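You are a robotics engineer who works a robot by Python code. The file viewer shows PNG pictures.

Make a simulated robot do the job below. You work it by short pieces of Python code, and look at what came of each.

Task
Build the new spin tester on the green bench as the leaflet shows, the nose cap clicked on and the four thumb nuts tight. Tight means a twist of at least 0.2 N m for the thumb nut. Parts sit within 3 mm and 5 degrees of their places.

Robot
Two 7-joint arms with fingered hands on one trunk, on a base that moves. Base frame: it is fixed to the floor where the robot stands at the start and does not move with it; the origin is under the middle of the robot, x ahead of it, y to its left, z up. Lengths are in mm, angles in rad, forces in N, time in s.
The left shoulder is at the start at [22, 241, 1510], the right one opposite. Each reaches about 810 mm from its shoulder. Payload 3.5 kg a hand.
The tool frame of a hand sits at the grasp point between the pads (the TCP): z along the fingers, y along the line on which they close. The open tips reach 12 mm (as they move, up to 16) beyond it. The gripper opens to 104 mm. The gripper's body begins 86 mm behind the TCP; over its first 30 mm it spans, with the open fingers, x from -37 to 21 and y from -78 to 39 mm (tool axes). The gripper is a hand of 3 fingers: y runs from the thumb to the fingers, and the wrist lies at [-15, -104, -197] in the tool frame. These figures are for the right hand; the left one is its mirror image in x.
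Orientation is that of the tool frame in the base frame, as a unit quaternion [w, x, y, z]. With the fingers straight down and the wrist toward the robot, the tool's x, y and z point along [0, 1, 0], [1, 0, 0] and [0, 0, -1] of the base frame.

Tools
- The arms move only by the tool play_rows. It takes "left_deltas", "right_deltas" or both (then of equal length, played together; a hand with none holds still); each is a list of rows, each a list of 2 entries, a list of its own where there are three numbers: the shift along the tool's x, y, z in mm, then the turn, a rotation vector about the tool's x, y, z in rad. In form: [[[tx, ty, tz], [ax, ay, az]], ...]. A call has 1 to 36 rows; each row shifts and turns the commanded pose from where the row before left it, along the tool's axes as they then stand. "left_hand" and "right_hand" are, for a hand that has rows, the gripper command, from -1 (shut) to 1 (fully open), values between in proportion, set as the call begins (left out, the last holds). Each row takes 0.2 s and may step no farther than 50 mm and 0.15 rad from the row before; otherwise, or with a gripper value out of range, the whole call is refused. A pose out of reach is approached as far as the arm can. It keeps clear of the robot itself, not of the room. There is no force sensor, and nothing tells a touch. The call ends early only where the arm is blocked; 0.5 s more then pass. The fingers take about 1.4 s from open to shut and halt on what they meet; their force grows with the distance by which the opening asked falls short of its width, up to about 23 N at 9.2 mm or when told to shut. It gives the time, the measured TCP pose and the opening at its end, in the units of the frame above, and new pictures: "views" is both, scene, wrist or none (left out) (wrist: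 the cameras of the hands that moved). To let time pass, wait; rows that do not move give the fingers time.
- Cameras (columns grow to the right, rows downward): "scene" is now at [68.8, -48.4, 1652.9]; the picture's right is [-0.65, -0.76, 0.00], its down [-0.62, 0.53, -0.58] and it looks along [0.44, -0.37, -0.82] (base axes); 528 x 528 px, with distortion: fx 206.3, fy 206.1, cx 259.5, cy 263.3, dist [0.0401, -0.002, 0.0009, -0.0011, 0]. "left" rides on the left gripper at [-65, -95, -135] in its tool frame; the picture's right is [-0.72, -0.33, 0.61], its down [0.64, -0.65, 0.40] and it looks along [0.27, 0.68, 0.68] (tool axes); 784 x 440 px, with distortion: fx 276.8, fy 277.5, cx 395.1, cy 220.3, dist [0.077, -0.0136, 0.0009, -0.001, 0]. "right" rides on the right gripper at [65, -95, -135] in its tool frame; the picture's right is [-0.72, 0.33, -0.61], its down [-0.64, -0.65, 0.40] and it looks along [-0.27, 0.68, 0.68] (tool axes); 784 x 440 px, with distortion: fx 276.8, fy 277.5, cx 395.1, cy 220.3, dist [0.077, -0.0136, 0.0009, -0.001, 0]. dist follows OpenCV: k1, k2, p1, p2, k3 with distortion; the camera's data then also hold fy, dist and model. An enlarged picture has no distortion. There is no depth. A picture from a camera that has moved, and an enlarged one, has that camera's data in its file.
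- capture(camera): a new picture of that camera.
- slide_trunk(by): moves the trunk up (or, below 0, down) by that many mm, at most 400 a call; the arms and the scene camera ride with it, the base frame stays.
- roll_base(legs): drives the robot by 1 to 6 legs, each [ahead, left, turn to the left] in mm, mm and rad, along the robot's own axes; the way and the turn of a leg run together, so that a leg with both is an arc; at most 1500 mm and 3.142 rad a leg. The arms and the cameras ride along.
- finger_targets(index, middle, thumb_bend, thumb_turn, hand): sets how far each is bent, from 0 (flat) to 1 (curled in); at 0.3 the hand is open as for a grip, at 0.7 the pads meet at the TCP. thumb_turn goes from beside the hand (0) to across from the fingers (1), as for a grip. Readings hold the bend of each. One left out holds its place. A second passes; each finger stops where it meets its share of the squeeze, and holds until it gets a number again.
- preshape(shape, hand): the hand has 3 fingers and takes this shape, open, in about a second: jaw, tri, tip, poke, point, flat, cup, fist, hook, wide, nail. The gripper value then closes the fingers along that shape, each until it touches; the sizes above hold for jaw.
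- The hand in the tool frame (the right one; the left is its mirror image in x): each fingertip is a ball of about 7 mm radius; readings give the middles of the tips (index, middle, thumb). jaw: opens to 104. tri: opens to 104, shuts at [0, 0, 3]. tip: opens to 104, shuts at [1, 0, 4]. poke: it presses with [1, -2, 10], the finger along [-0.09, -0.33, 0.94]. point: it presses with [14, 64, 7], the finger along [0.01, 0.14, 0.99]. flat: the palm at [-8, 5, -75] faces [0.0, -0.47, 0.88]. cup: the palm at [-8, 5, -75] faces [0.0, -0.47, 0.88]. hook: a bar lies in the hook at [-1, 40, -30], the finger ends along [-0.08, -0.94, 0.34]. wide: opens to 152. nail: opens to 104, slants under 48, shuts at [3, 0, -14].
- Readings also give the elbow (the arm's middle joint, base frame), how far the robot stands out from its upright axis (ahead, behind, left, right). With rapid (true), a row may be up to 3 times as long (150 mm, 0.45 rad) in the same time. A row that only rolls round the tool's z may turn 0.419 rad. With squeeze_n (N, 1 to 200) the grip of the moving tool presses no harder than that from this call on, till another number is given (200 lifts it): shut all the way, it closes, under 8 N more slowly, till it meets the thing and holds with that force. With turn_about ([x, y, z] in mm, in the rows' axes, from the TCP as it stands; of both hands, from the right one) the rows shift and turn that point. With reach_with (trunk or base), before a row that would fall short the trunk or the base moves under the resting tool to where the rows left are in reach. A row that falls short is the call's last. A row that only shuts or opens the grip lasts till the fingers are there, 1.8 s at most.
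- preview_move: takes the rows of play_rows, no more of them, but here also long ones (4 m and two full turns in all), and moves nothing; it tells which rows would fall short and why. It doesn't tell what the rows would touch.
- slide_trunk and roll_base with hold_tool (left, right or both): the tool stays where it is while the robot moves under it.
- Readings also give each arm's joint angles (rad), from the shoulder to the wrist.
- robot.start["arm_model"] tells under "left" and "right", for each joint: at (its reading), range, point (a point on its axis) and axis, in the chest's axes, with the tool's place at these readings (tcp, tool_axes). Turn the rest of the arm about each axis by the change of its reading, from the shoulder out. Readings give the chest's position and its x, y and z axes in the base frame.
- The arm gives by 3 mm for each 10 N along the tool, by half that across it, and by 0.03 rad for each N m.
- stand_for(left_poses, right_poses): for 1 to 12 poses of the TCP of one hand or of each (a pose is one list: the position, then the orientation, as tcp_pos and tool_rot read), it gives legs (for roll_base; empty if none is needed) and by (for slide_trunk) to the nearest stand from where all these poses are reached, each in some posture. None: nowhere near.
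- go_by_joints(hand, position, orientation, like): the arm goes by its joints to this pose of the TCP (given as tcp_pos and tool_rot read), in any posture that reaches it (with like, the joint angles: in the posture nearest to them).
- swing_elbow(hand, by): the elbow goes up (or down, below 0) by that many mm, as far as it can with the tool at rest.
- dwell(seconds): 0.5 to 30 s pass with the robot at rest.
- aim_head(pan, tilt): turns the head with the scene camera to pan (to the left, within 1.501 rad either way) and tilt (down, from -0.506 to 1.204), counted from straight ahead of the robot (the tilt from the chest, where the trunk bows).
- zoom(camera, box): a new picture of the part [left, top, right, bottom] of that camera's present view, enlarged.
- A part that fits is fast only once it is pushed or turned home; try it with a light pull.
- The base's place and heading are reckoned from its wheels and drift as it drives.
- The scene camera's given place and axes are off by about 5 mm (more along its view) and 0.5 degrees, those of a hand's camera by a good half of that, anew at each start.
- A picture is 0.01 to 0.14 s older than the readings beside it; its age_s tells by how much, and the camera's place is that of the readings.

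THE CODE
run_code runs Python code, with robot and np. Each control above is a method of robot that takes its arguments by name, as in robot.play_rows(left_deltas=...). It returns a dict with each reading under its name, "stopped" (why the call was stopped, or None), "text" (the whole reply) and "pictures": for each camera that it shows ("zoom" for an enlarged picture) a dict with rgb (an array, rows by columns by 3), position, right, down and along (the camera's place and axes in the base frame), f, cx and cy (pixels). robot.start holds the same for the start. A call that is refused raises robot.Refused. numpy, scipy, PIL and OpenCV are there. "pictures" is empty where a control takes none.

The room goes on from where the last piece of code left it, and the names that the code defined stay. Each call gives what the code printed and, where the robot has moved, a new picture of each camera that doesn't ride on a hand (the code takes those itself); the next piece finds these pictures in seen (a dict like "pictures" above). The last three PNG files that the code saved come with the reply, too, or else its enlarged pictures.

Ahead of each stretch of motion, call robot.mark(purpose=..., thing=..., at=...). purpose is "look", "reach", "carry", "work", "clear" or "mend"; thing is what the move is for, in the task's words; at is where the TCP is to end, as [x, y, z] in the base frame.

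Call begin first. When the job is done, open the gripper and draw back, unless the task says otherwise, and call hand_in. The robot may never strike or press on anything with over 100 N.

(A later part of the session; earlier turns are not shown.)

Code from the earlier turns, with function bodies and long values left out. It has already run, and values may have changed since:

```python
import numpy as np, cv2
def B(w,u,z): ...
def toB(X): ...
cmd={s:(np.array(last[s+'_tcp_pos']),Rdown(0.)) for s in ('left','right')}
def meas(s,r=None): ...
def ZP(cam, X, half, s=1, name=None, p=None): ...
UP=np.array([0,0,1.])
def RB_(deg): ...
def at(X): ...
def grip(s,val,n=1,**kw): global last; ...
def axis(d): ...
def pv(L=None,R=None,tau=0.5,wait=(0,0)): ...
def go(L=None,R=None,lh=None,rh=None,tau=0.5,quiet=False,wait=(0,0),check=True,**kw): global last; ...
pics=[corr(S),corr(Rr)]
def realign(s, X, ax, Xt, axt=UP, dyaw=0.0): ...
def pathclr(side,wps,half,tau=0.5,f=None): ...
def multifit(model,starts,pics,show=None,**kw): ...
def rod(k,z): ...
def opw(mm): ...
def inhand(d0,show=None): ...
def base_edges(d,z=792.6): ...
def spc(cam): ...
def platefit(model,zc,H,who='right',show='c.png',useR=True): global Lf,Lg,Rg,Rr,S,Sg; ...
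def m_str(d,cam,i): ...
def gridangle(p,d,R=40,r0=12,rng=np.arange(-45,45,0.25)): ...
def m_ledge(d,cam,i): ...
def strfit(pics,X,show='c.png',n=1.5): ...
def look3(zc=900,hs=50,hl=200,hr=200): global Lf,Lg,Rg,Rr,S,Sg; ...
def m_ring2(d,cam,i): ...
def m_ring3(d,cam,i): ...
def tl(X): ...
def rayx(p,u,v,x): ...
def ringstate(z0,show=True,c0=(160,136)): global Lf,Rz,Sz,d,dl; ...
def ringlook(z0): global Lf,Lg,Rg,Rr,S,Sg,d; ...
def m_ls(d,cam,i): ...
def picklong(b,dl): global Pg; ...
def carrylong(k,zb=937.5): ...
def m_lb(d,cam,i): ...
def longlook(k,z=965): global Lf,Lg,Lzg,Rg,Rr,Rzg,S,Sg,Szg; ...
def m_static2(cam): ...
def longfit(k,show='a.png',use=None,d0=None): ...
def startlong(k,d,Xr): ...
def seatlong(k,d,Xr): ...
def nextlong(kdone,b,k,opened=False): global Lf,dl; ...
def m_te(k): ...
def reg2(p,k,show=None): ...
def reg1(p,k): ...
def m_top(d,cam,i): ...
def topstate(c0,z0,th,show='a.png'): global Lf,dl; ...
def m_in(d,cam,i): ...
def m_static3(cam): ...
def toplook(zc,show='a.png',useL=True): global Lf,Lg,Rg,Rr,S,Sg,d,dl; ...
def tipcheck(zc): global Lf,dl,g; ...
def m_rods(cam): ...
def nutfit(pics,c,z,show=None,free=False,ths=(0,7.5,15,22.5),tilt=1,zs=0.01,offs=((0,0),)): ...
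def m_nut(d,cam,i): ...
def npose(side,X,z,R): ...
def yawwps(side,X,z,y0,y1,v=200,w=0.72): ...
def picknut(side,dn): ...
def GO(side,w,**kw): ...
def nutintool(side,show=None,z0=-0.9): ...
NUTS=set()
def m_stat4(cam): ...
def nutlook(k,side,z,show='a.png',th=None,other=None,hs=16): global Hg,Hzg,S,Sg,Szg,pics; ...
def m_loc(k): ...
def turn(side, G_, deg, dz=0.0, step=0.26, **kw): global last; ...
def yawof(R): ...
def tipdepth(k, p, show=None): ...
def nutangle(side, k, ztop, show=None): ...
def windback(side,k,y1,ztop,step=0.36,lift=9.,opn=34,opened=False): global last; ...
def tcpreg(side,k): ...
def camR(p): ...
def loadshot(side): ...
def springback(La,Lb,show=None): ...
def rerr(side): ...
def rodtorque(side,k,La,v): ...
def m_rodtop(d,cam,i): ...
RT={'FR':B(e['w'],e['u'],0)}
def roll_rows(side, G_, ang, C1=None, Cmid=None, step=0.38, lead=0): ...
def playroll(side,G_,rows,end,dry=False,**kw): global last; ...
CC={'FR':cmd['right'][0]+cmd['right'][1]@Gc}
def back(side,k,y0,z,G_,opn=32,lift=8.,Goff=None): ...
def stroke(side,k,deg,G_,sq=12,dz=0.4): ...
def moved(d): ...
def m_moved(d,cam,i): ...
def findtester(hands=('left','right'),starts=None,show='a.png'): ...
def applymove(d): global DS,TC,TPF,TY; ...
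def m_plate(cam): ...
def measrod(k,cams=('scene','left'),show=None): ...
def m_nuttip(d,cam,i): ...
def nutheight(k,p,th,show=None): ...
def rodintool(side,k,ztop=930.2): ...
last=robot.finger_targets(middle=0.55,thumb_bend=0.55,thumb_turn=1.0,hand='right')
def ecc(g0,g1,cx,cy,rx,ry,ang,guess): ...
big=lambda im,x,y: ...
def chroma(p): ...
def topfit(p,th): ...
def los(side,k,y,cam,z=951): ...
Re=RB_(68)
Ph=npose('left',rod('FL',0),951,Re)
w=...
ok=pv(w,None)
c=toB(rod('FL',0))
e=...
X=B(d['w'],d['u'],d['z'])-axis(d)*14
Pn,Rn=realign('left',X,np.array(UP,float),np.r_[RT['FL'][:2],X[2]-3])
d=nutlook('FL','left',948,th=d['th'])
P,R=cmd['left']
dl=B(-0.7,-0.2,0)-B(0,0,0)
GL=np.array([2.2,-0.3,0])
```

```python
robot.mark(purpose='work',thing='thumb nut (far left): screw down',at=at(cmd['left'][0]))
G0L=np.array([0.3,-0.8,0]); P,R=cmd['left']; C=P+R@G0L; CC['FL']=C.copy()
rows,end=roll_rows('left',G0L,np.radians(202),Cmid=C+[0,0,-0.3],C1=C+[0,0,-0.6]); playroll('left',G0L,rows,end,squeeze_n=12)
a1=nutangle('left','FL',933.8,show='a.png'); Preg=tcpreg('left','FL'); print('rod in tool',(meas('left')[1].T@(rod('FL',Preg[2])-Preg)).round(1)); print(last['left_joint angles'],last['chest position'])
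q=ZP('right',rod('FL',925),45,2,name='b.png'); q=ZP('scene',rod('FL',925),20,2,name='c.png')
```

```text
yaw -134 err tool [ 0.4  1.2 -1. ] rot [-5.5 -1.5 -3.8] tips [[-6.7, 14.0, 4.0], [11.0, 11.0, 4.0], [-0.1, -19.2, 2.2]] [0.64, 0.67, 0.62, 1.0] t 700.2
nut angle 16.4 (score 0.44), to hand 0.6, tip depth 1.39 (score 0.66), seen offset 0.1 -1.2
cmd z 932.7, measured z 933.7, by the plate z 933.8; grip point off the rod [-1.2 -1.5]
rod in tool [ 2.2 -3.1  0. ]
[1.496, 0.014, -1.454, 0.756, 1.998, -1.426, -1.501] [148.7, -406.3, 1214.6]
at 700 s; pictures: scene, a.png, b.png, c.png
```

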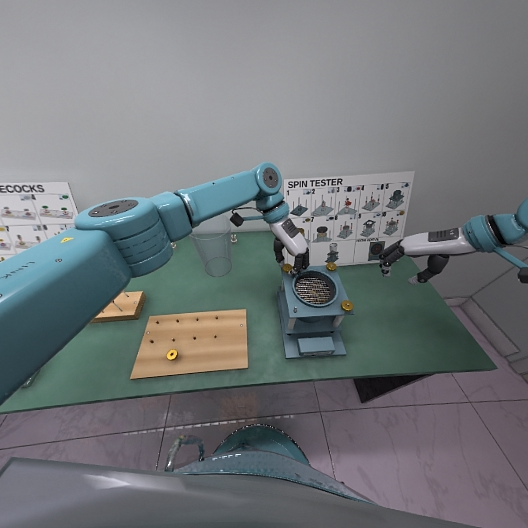

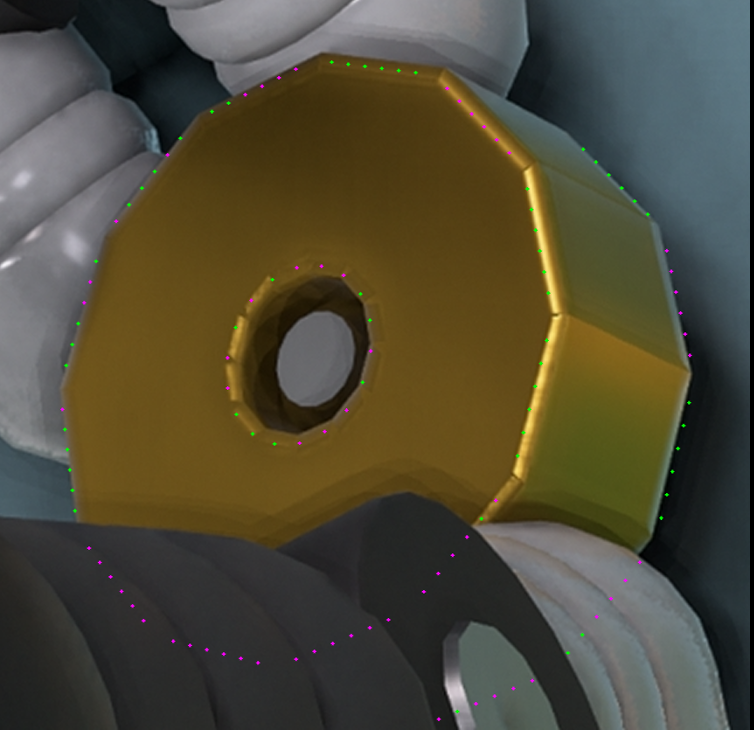

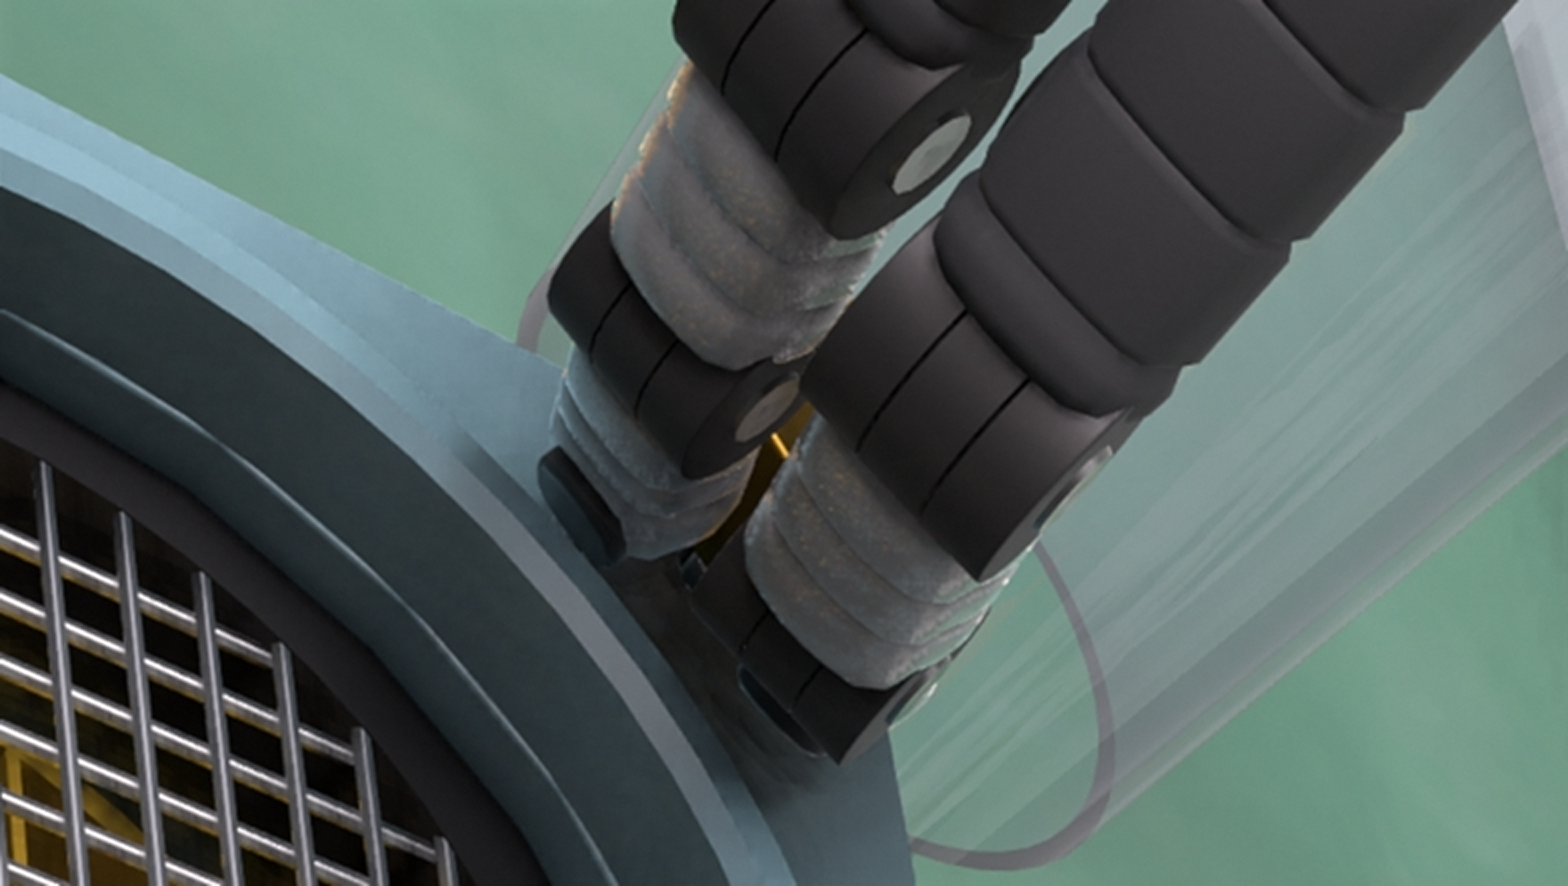

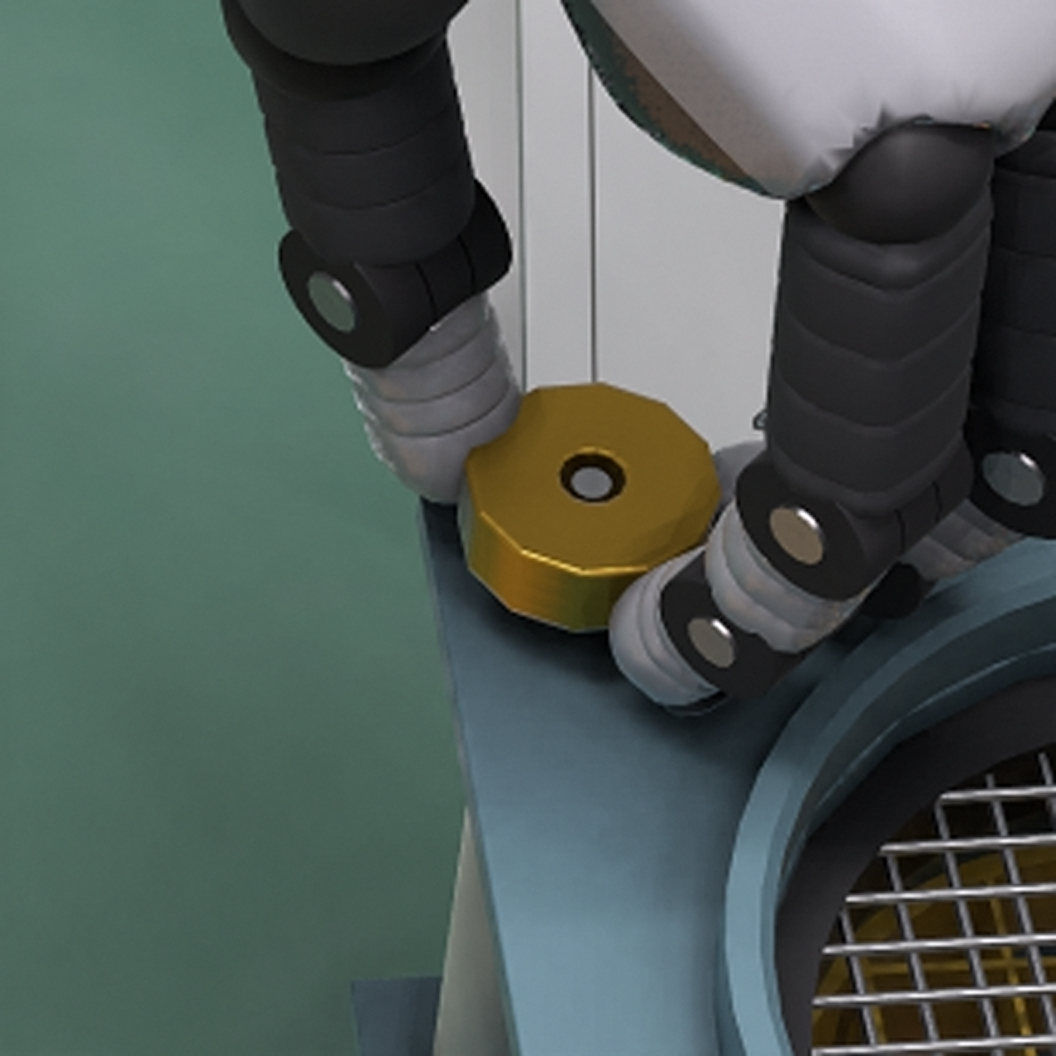

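```python
GL=np.array([1.5,-0.3,0])
last=robot.play_rows(left_deltas=[[[0,0,0],[0,0,0]],[[0,-1,-4],[0,0,0]],[[0,0,-4],[0,0,0]]],left_hand=opw(27)); P,R=cmd['left']; cmd['left']=(P+R@[0,-1,-8],R); rerr('left')
P,R=cmd['left']; rows,end=roll_rows('left',GL,-np.radians(202),Cmid=np.r_[CC['FL'][:2],941],C1=np.r_[CC['FL'][:2],932.6]); playroll('left',GL,rows,end,left_hand=opw(32))
a0=nutangle('left','FL',933.8); Preg=tcpreg('left','FL'); print('rod in tool',(meas('left')[1].T@(rod('FL',Preg[2])-Preg)).round(1))
q=ZP('right',rod('FL',925),45,2,name='b.png'); q=ZP('scene',rod('FL',925),20,2,name='c.png')
```

```text
err tool [-0.7  1.1  0.1] rot [ 1.5 -5.5 -5.6] tips [[-6.0, 21.4, 4.2], [11.6, 19.6, 3.4], [0.3, -21.5, 2.9]] [0.59, 0.6, 0.6, 1.0] t 702.0
yaw 68 err tool [ 1.1 -0.8 -1.3] rot [ 3.8 -1.3  0.4] tips [[-6.6, 22.4, 3.6], [11.0, 22.7, 3.9], [0.1, -24.4, 3.2]] [0.57, 0.57, 0.59, 1.0] t 705.4
nut angle 16.2 (score 0.47), to hand 8.1, tip depth 1.37 (score 0.64), seen offset -0.2 -2.0
cmd z 932.6, measured z 933.9, by the plate z 934.3; grip point off the rod [-4.   0.4]
rod in tool [-1.4 -0.1 -0. ]
at 705 s; pictures: scene, b.png, c.png
```

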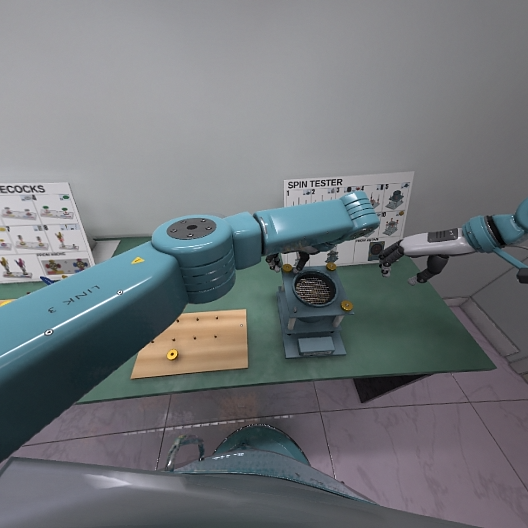

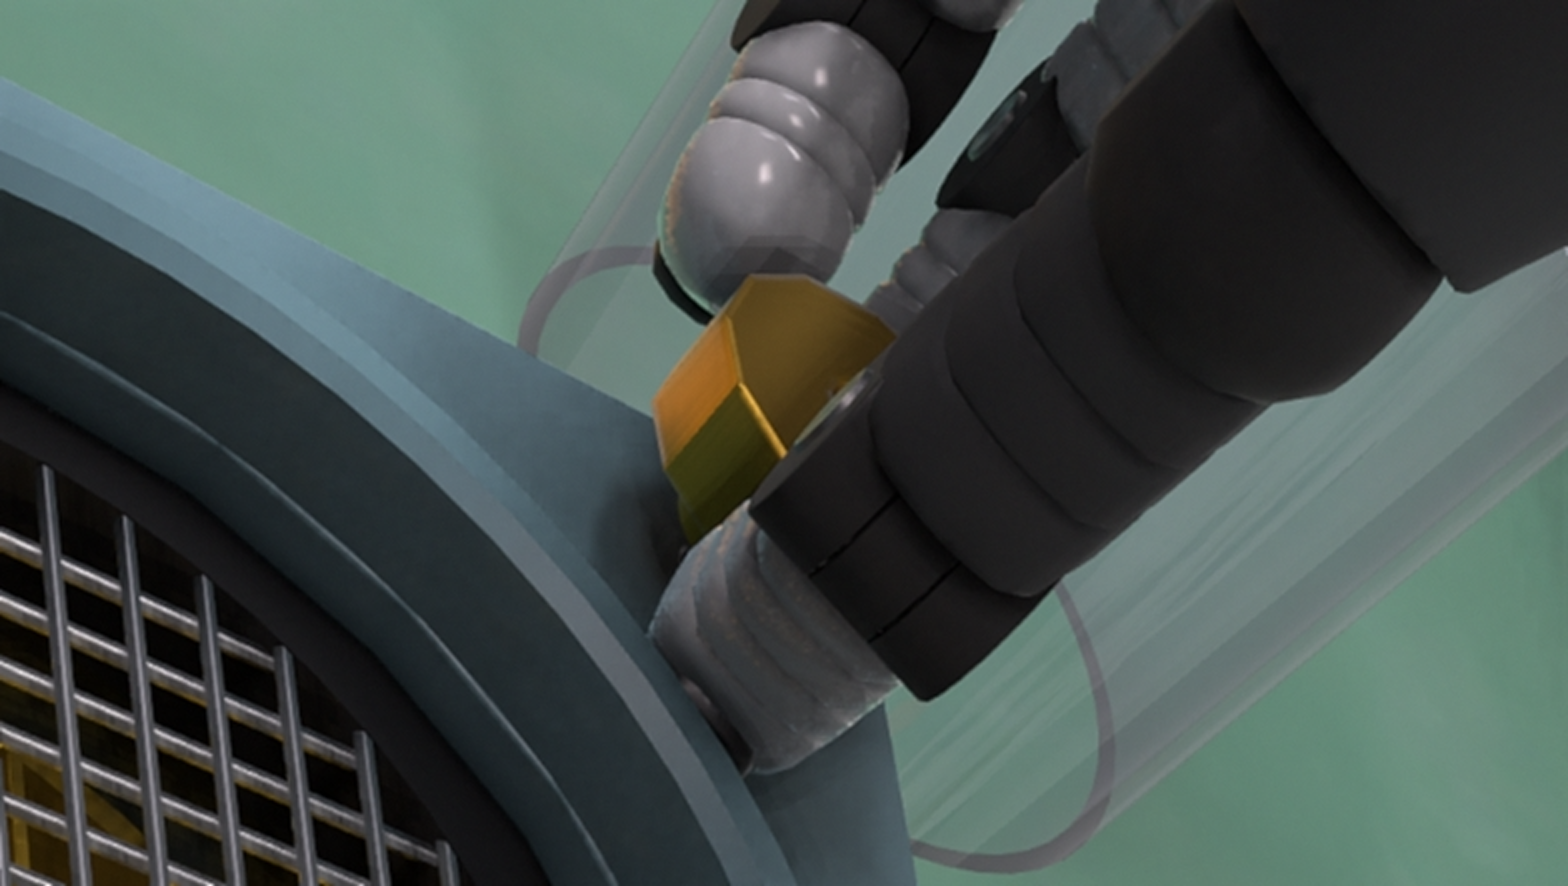

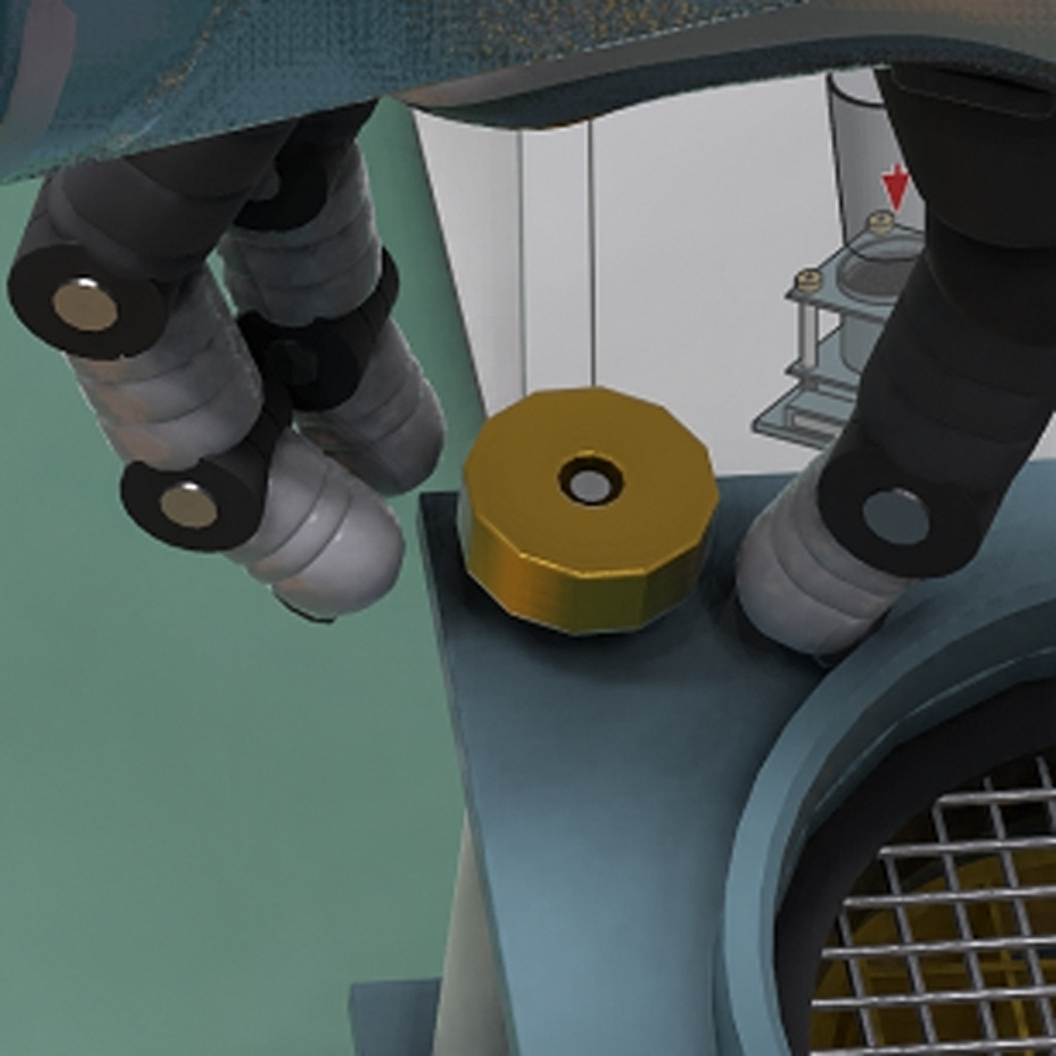

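```python
def stroke(side,k,deg,G_,sq=12,dz=0.3,opn=13):
    P,R=cmd[side]; C=P+R@G_
    rows,end=roll_rows(side,G_,np.radians(deg),Cmid=np.r_[CC[k][:2],C[2]],C1=np.r_[CC[k][:2],C[2]-dz],lead=1); playroll(side,G_,rows,end,squeeze_n=sq,**{side+'_hand':opw(opn)})
tot=202; prev=16.2
for i in range(3):
    if i: 
        back('left','FL',68,max(931.0,934.2-tot/360-1.4),GL,opn=31,Goff=GL+[0,-0.6,0]); a0=nutangle('left','FL',934.2-tot/360); tot+=((prev-a0[0])+15)%30-15; prev=a0[0]
    stroke('left','FL',158,GL)
    a1=nutangle('left','FL',934.2-(tot+155)/360,show='a.png'); adv=(prev-a1[0]-155+15)%30-15+155; tot+=adv; prev=a1[0]; print('advance %.0f total %.0f'%(adv,tot))
```

```text
yaw -90 err tool [ 0.6 -1.2  0.2] rot [-4.   0.6 -4.3] tips [[-5.5, 15.0, 3.8], [10.9, 15.4, 2.6], [0.3, -16.5, 3.4]] [0.64, 0.64, 0.63, 1.0] t 709.0
nut angle 8.3 (score 0.40), to hand 8.6, tip depth 0.80 (score 0.69), seen offset 1.2 -2.4
advance 158 total 360
yaw 68 err tool [ 0.3  0.5 -1.1] rot [ 1.2 -2.5 -4.1] tips [[-5.7, 22.9, 3.8], [10.9, 22.1, 3.8], [0.5, -23.0, 3.1]] [0.58, 0.58, 0.58, 1.0] t 712.7
nut angle 7.7 (score 0.58), to hand 30.0, tip depth 0.79 (score 0.63), seen offset -1.2 -0.4
yaw -90 err tool [1.1 0.1 0.3] rot [-11.   -6.5  -8.5] tips [[-6.2, 15.9, 4.0], [11.3, 13.1, 2.9], [1.2, -17.5, 1.7]] [0.63, 0.65, 0.62, 1.0] t 716.2
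nut angle 0.6 (score 0.45), to hand 1.1, tip depth 0.35 (score 0.67), seen offset 1.8 0.5
advance 157 total 518
yaw 68 err tool [ 0.7 -0.1 -0.6] rot [ 1.2 -2.5  2.2] tips [[-5.8, 22.9, 4.4], [10.7, 22.6, 4.4], [0.1, -23.7, 3.1]] [0.58, 0.58, 0.58, 1.0] t 719.8
nut angle 29.9 (score 0.58), to hand 21.8, tip depth 0.39 (score 0.64), seen offset -0.5 0.1
yaw -90 err tool [-1.  -0.6  0.1] rot [-4.2 -1.4 -8.5] tips [[-6.4, 15.1, 4.4], [10.8, 14.5, 4.4], [-0.7, -16.2, 2.3]] [0.64, 0.64, 0.62, 1.0] t 723.4
nut angle 20.2 (score 0.39), to hand 20.7, tip depth -0.05 (score 0.67), seen offset 0.8 -0.3
advance 160 total 678
at 723 s; pictures: scene, a.png
```

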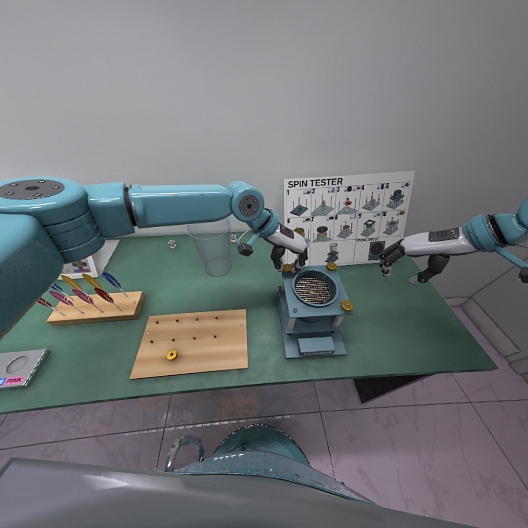

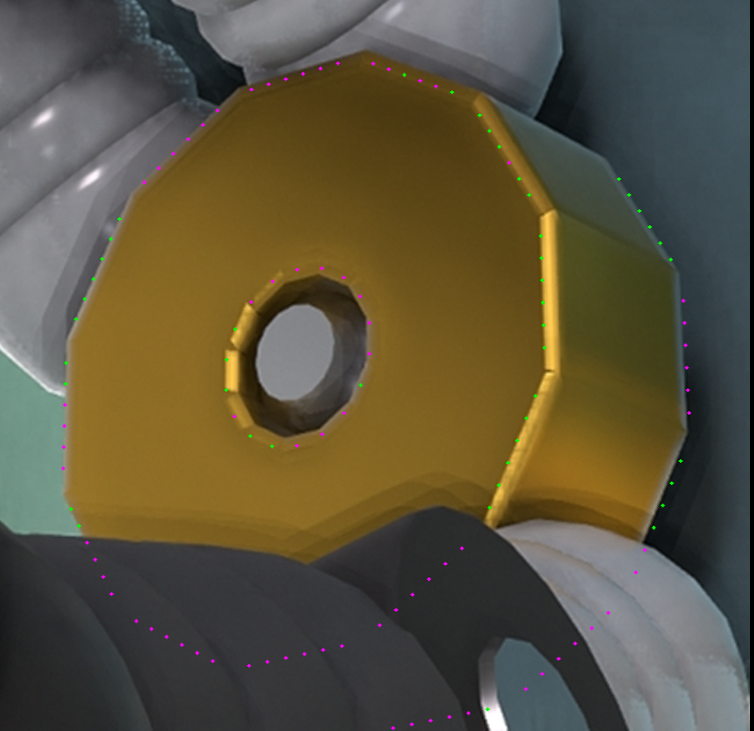

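```python
def runstrokes(side,k,n,y0,deg,G_,opn=31,bias=-0.6):
    global tot,prev,a0,a1
    for i in range(n):
        back(side,k,y0,max(931.0,934.2-tot/360-1.4),G_,opn=opn,Goff=G_+[0,bias,0]); a0=nutangle(side,k,934.2-tot/360); tot+=((prev-a0[0])+15)%30-15; prev=a0[0]
        stroke(side,k,deg,G_,dz=0.3 if cmd[side][0][2]>931.3 else 0.)
        a1=nutangle(side,k,934.2-(tot+deg)/360,show='a.png'); adv=(prev-a1[0]-(deg-3)+15)%30-15+deg-3; tot+=adv; prev=a1[0]; print('advance %.0f total %.0f'%(adv,tot))
        if adv<deg-10: print('lag'); break
runstrokes('left','FL',5,68,158,GL)
```

```text
yaw 68 err tool [ 0.9 -0.8 -1.4] rot [ 1.2 -2.5 -4.1] tips [[-6.4, 22.5, 4.4], [11.0, 22.5, 3.8], [-0.5, -23.0, 3.2]] [0.58, 0.58, 0.58, 1.0] t 727.2
nut angle 20.1 (score 0.54), to hand 12.4, tip depth -0.06 (score 0.67), seen offset -0.7 -0.0
yaw -90 err tool [ 2.1  0.6 -0.3] rot [-11.3  -8.5  -4.3] tips [[-6.4, 16.6, 4.4], [11.0, 13.3, 2.9], [-0.5, -18.0, 2.7]] [0.63, 0.66, 0.63, 1.0] t 730.5
nut angle 14.3 (score 0.44), to hand 14.5, tip depth -0.60 (score 0.76), seen offset 0.5 0.1
advance 156 total 834
yaw 68 err tool [0.5 0.7 0.2] rot [ 5.7 -2.  -1.5] tips [[-5.7, 21.6, 3.6], [11.4, 22.5, 3.9], [-0.6, -23.3, 2.4]] [0.59, 0.58, 0.59, 1.0] t 734.4
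nut angle 13.5 (score 0.58), to hand 5.6, tip depth -0.51 (score 0.70), seen offset 0.1 1.3
yaw -90 err tool [ 0.2 -0.1 -1.7] rot [-2.5 -3.7 -8.5] tips [[-5.8, 14.9, 4.1], [11.2, 16.4, 3.2], [-1.0, -16.5, 2.9]] [0.64, 0.64, 0.62, 1.0] t 737.9
nut angle 5.1 (score 0.44), to hand 5.6, tip depth -0.92 (score 0.76), seen offset 0.3 -0.0
advance 158 total 993
yaw 68 err tool [0.9 0.5 0. ] rot [-0.6  4.4  0.4] tips [[-5.3, 21.4, 4.0], [11.3, 22.7, 3.1], [1.4, -22.5, 2.4]] [0.59, 0.58, 0.58, 1.0] t 741.6
nut angle 6.8 (score 0.58), to hand 28.7, tip depth -0.91 (score 0.72), seen offset -0.0 0.6
yaw -90 err tool [ 2.8 -0.5 -1.5] rot [-6.5 -3.1 -2.3] tips [[-5.7, 17.3, 3.4], [10.2, 14.1, 3.7], [0.5, -16.5, 2.6]] [0.63, 0.65, 0.63, 1.0] t 745.3
nut angle 29.7 (score 0.41), to hand 29.8, tip depth -1.32 (score 0.74), seen offset 0.8 -1.5
advance 157 total 1149
yaw 68 err tool [ 3.  -1.1 -1. ] rot [-1.2  2.5  0.4] tips [[-6.6, 21.4, 3.8], [10.9, 22.5, 3.3], [0.4, -22.5, 3.6]] [0.58, 0.58, 0.58, 1.0] t 749.0
nut angle 0.1 (score 0.47), to hand 22.1, tip depth -1.33 (score 0.70), seen offset -1.8 0.5
yaw -90 err tool [-0.8  1.  -0.9] rot [-8.2 -0.9 -2.3] tips [[-6.2, 15.0, 3.9], [11.6, 15.1, 3.1], [0.7, -17.1, 2.2]] [0.64, 0.64, 0.62, 1.0] t 752.5
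nut angle 21.4 (score 0.42), to hand 21.5, tip depth -1.69 (score 0.67), seen offset 0.3 -1.2
advance 159 total 1307
yaw 68 err tool [ 0.3  0.  -0.8] rot [-2.5 -1.2 -1.5] tips [[-5.9, 21.5, 2.5], [11.8, 22.4, 1.9], [-0.5, -22.6, 3.3]] [0.59, 0.59, 0.57, 1.0] t 756.1
nut angle 21.9 (score 0.54), to hand 13.9, tip depth -1.47 (score 0.65), seen offset -1.1 -1.3
yaw -90 err tool [ 2.9 -0.2 -1. ] rot [-15.3  -7.9  -2.3] tips [[-6.1, 16.5, 3.8], [11.2, 14.0, 4.0], [0.4, -17.7, 2.0]] [0.63, 0.66, 0.62, 1.0] t 759.7
nut angle 16.3 (score 0.45), to hand 16.4, tip depth 2.27 (score 0.50), seen offset 0.8 -0.9
advance 156 total 1462
at 760 s; pictures: scene, a.png
```

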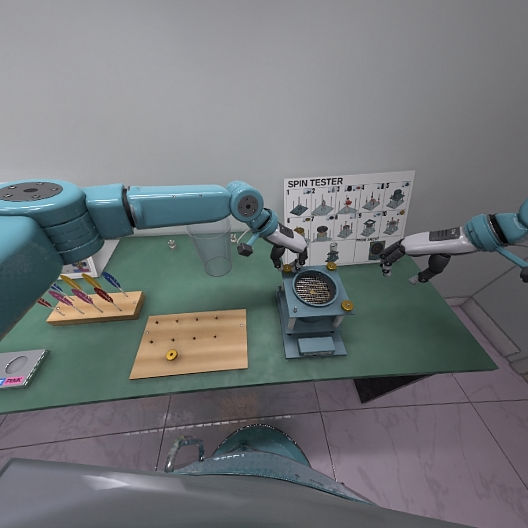

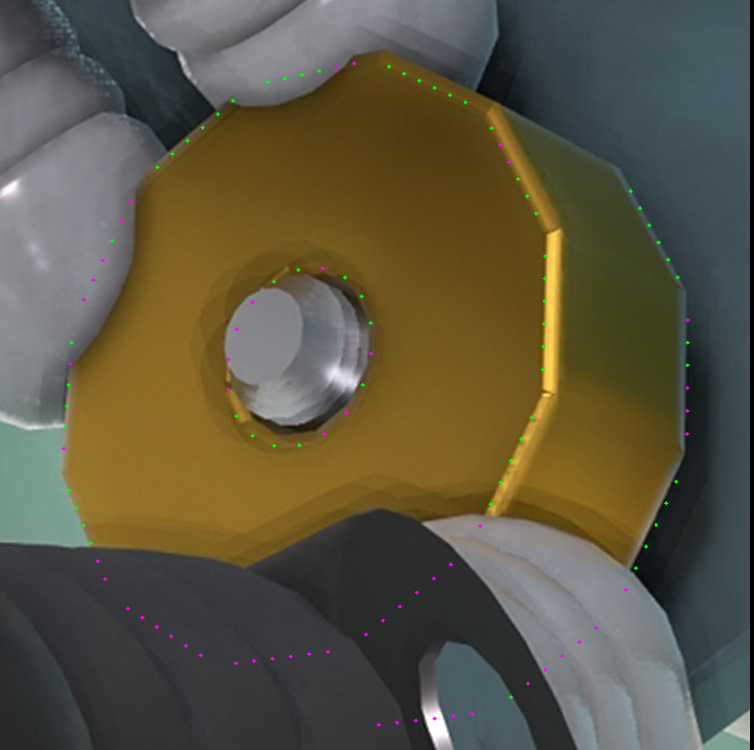

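```python
back('left','FL',68,930.6,GL,opn=31,Goff=GL+[0,-0.6,0]); a0=nutangle('left','FL',930.2); tot+=((prev-a0[0])+15)%30-15; prev=a0[0]
Preg=tcpreg('left','FL'); print('rod in tool',(meas('left')[1].T@(rod('FL',Preg[2])-Preg)).round(1))
def step(side,k,deg,G_,first=False,opn=10,exp=None):
    global tot,prev,a1
    if first: stroke(side,k,deg,G_,sq=200,dz=0,opn=opn)
    else: turn(side,G_,deg,step=0.2); rerr(side)
    a1=nutangle(side,k,930.1,show='a.png'); ex=deg-12 if exp is None else exp; adv=(prev-a1[0]-ex+15)%30-15+ex; tot+=adv; prev=a1[0]; print('advance %.1f of %.0f, total %.0f'%(adv,deg,tot))
step('left','FL',75,GL,first=True)
```

```text
yaw 68 err tool [ 1.5 -1.2 -0.7] rot [-3.9 -5.  -4.1] tips [[-5.9, 22.2, 4.0], [11.7, 21.7, 4.8], [0.2, -23.6, 2.1]] [0.58, 0.58, 0.57, 1.0] t 763.5
nut angle 16.2 (score 0.56), to hand 8.4, tip depth -1.47 (score 0.57), seen offset -0.5 0.2
cmd z 930.6, measured z 931.3, by the plate z 930.9; grip point off the rod [-4.2 -0.4]
rod in tool [-1.3  0.8  0. ]
yaw -7 err tool [ 0.3 -0.2  0.3] rot [-2.2 -3.9  3.4] tips [[-6.6, 14.8, 4.1], [12.4, 13.8, 2.9], [-2.0, -14.5, 2.6]] [0.63, 0.65, 0.65, 1.0] t 766.0
nut angle 5.3 (score 0.36), to hand 12.1, tip depth -1.55 (score 0.64), seen offset -0.3 -0.6
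advance 70.8 of 75, total 1533
at 766 s; pictures: scene, a.png
```

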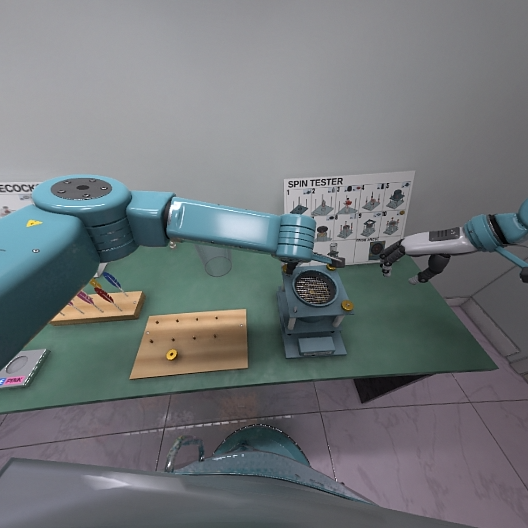

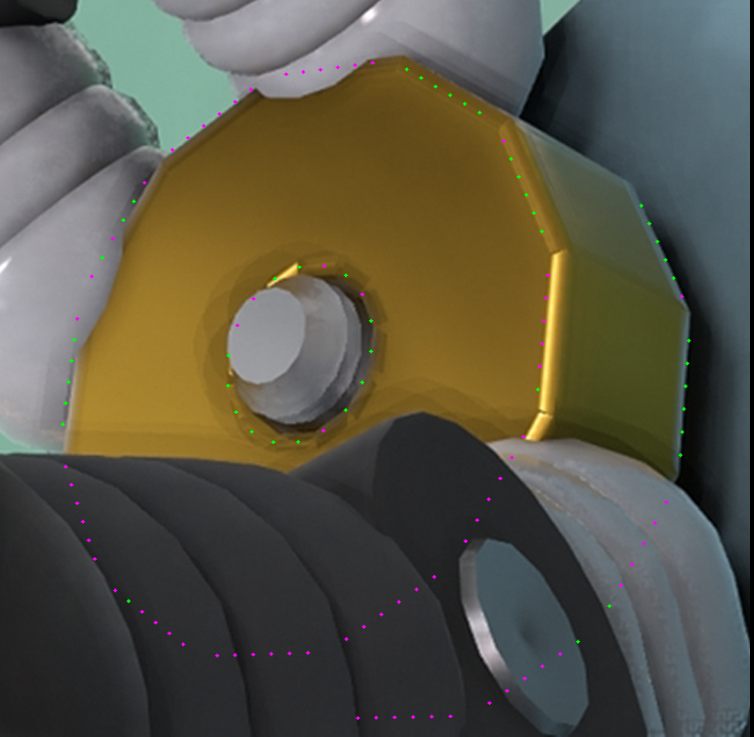

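```python
step('left','FL',25,GL)
```

```text
yaw -32 err [-0.9 -1.3  0.6] rot [ 0. -6. -4.] tips [[-6.6, 13.3, 4.3], [10.9, 16.4, 4.0], [-0.2, -14.4, 3.4]] t 767.4
err tool [-1.5  0.4 -0.6] rot [ 0.3 -6.3 -3.9] tips [[-6.6, 13.3, 4.3], [10.9, 16.4, 4.0], [-0.2, -14.4, 3.4]] [0.64, 0.64, 0.65, 1.0] t 767.4
nut angle 23.3 (score 0.38), to hand 25.5, tip depth 2.15 (score 0.44), seen offset -0.4 -0.3
advance 12.0 of 25, total 1545
at 767 s; pictures: scene, a.png
```

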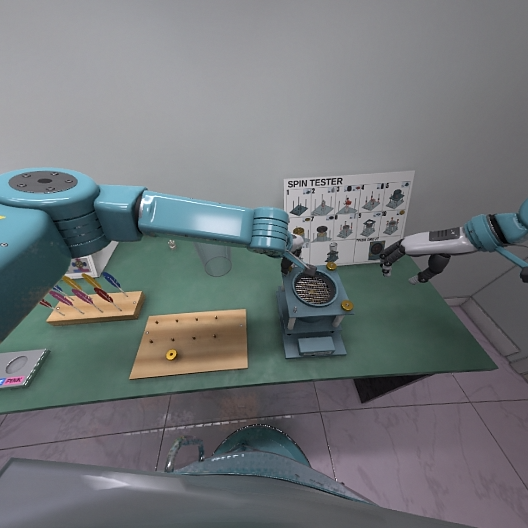

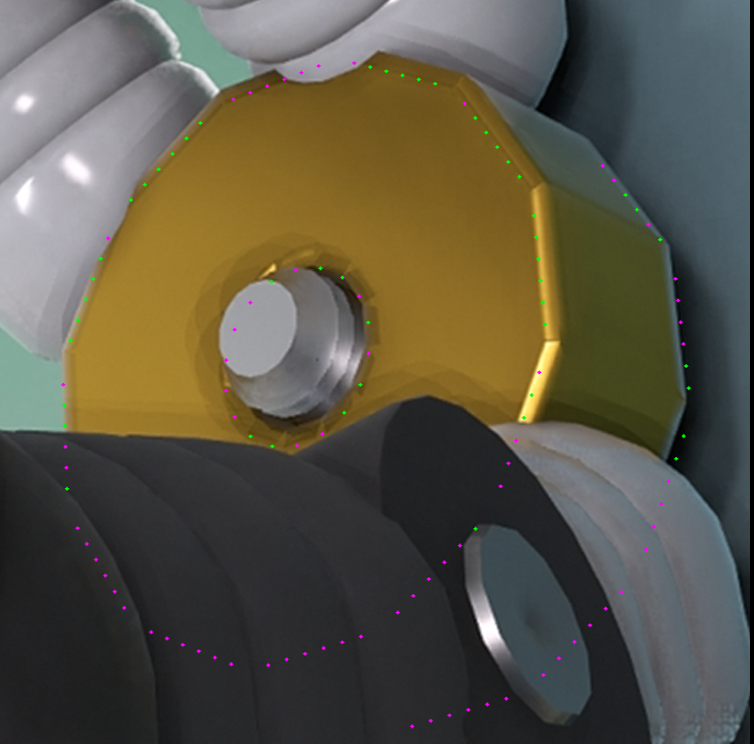

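```python
tot+=30
step('left','FL',20,GL)
```

```text
yaw -52 err [-2.  -0.4  1.8] rot [ 1. -6. -4.] tips [[-6.4, 13.1, 3.5], [11.7, 14.6, 4.1], [-2.3, -13.9, 2.9]] t 768.5
err tool [-2.  -0.3 -1.8] rot [ 1.1 -5.9 -4.2] tips [[-6.4, 13.1, 3.5], [11.7, 14.6, 4.1], [-2.3, -13.9, 2.9]] [0.66, 0.64, 0.65, 1.0] t 768.5
nut angle 21.8 (score 0.28), to hand 14.1, tip depth 2.16 (score 0.38), seen offset 0.9 -0.9
advance 1.5 of 20, total 1576
at 769 s; pictures: scene, a.png
```

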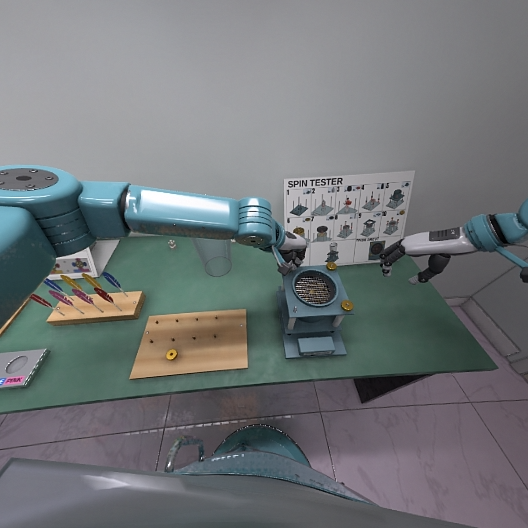

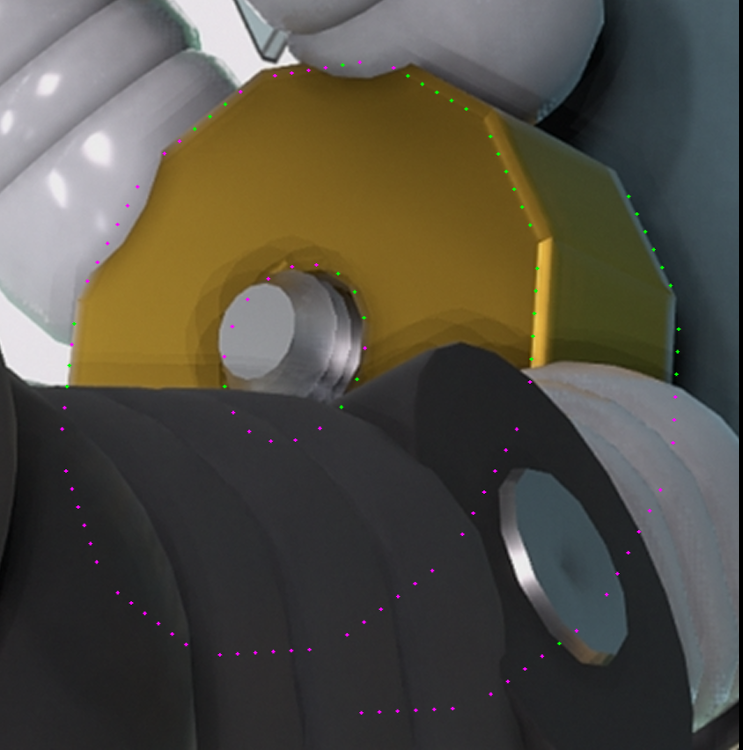

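```python
tot-=30
GT=np.array([0.3,-0.5,0])
back('left','FL',-12,930.6,GL,opn=33,lift=3.,Goff=GT); a0=nutangle('left','FL',930.1,show='b.png'); tot+=((prev-a0[0])+15)%30-15; prev=a0[0]
rt,zr=rodintool('left','FL')
dm,ps=findtester(hands=(),show='c.png')
```

```text
yaw -12 err tool [-0.7 -2.2 -0.9] rot [-2.7  0.7 -8.2] tips [[-5.9, 23.7, 3.7], [11.1, 23.6, 3.9], [0.4, -24.3, 2.6]] [0.57, 0.57, 0.58, 1.0] t 770.9
nut angle 22.6 (score 0.57), to hand 5.1, tip depth -2.17 (score 0.62), seen offset 1.7 1.4
cmd z 930.6, measured z 931.5, by the plate z 931.3; grip point off the rod [-5.2  0.8]
0.548 {'w': 59.4, 'u': 71.0, 'th': -7.3}
0.526 {'w': 59.5, 'u': 70.8, 'th': 22.9}
0.509 {'w': 59.5, 'u': 70.8, 'th': 22.8}
rod in tool: by the plate [ 2.8  4.  -0. ] by the nut [ 3.3  4.4 -0. ] nut angle 22.7
0.778 {'dw': 0.2, 'du': -0.2, 'dth': 0.1}
at 771 s; pictures: scene, b.png, a.png, c.png
```

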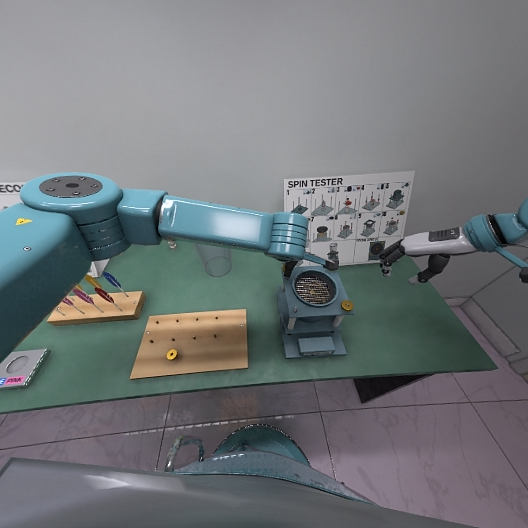

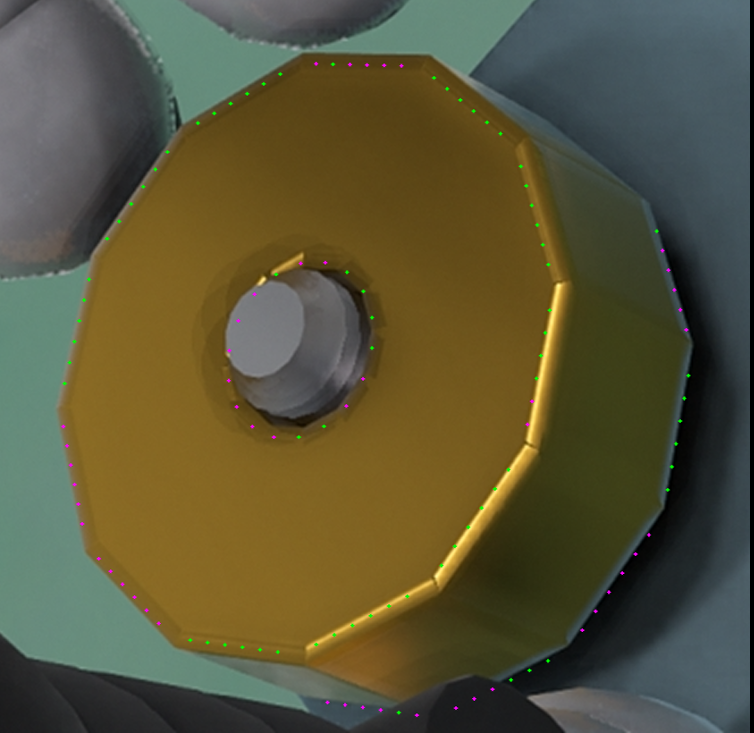

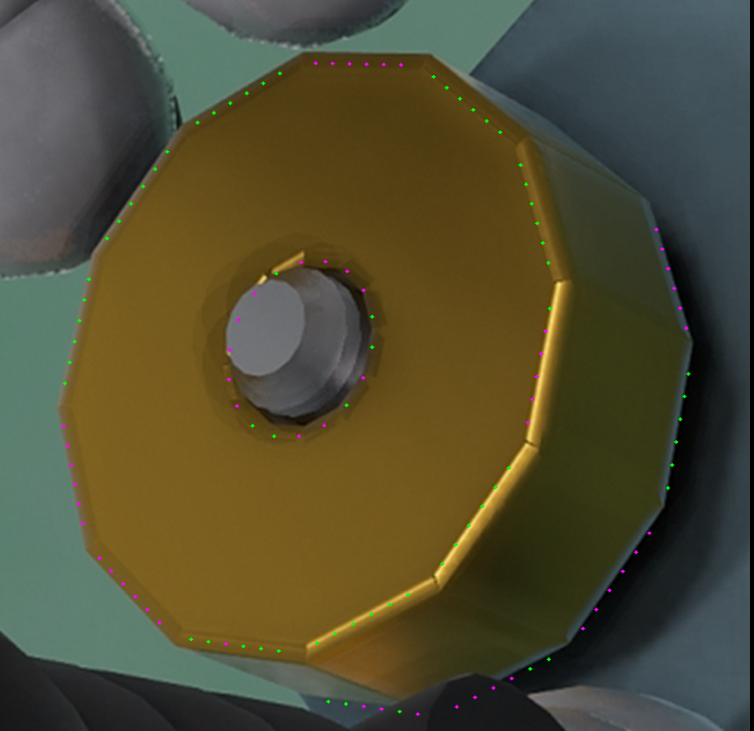

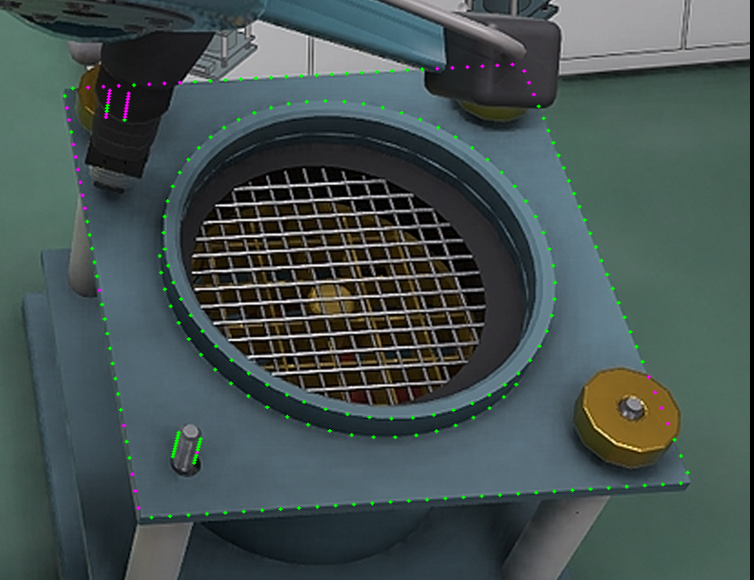

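```python
NUTS.add('FL')
P,R=cmd['left']; sh=R@((rt-GT)*[1,1,0])
robot.mark(purpose='work',thing='thumb nut (far left): final twist',at=at(P+sh))
go([(P+sh+[0,0,-0.3],R,25)],None,tau=0.2,quiet=True); rerr('left'); Lf=loadshot('left')
grip('left',-1,3,squeeze_n=200); rerr('left')
a1=nutangle('left','FL',930.1); tot+=((prev-a1[0])+15)%30-15; prev=a1[0]
step('left','FL',20,GT,exp=8)
```

```text
3 rows: ['every row is in reach']
err tool [-1.  -0.2 -1.4] rot [  0.    0.  -10.9] tips [[-5.9, 23.7, 3.7], [11.1, 23.6, 3.9], [0.4, -24.3, 2.6]] [0.57, 0.57, 0.58, 1.0] t 771.8
left width 12.7 tips [[-7.3, 13.1, 3.8], [11.0, 7.1, 2.7], [-0.2, -19.0, 3.5]] bend [0.65, 0.7, 0.6, 1.0] t 773.6 None
err tool [-0.8 -0.6 -1.2] rot [  0.    0.  -10.9] tips [[-7.3, 13.1, 3.8], [11.0, 7.1, 2.7], [-0.2, -19.0, 3.5]] [0.65, 0.7, 0.6, 1.0] t 773.6
nut angle 22.5 (score 0.45), to hand 5.2, tip depth -1.56 (score 0.56), seen offset 1.2 -0.6
yaw -32 err [-1.1  1.1  0.9] rot [-1. -3. -1.] tips [[-1.6, 12.8, 3.4], [11.5, 4.6, 3.2], [-3.7, -19.3, 3.1]] t 774.8
err tool [-0.1 -1.6 -0.9] rot [-1.2 -2.6 -1.3] tips [[-1.6, 12.8, 3.4], [11.5, 4.6, 3.2], [-3.7, -19.3, 3.1]] [0.64, 0.71, 0.61, 0.99] t 774.8
nut angle 21.8 (score 0.38), to hand 23.9, tip depth 2.40 (score 0.44), seen offset 1.7 -1.1
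advance 0.7 of 20, total 1546
at 775 s; pictures: scene, a.png
```

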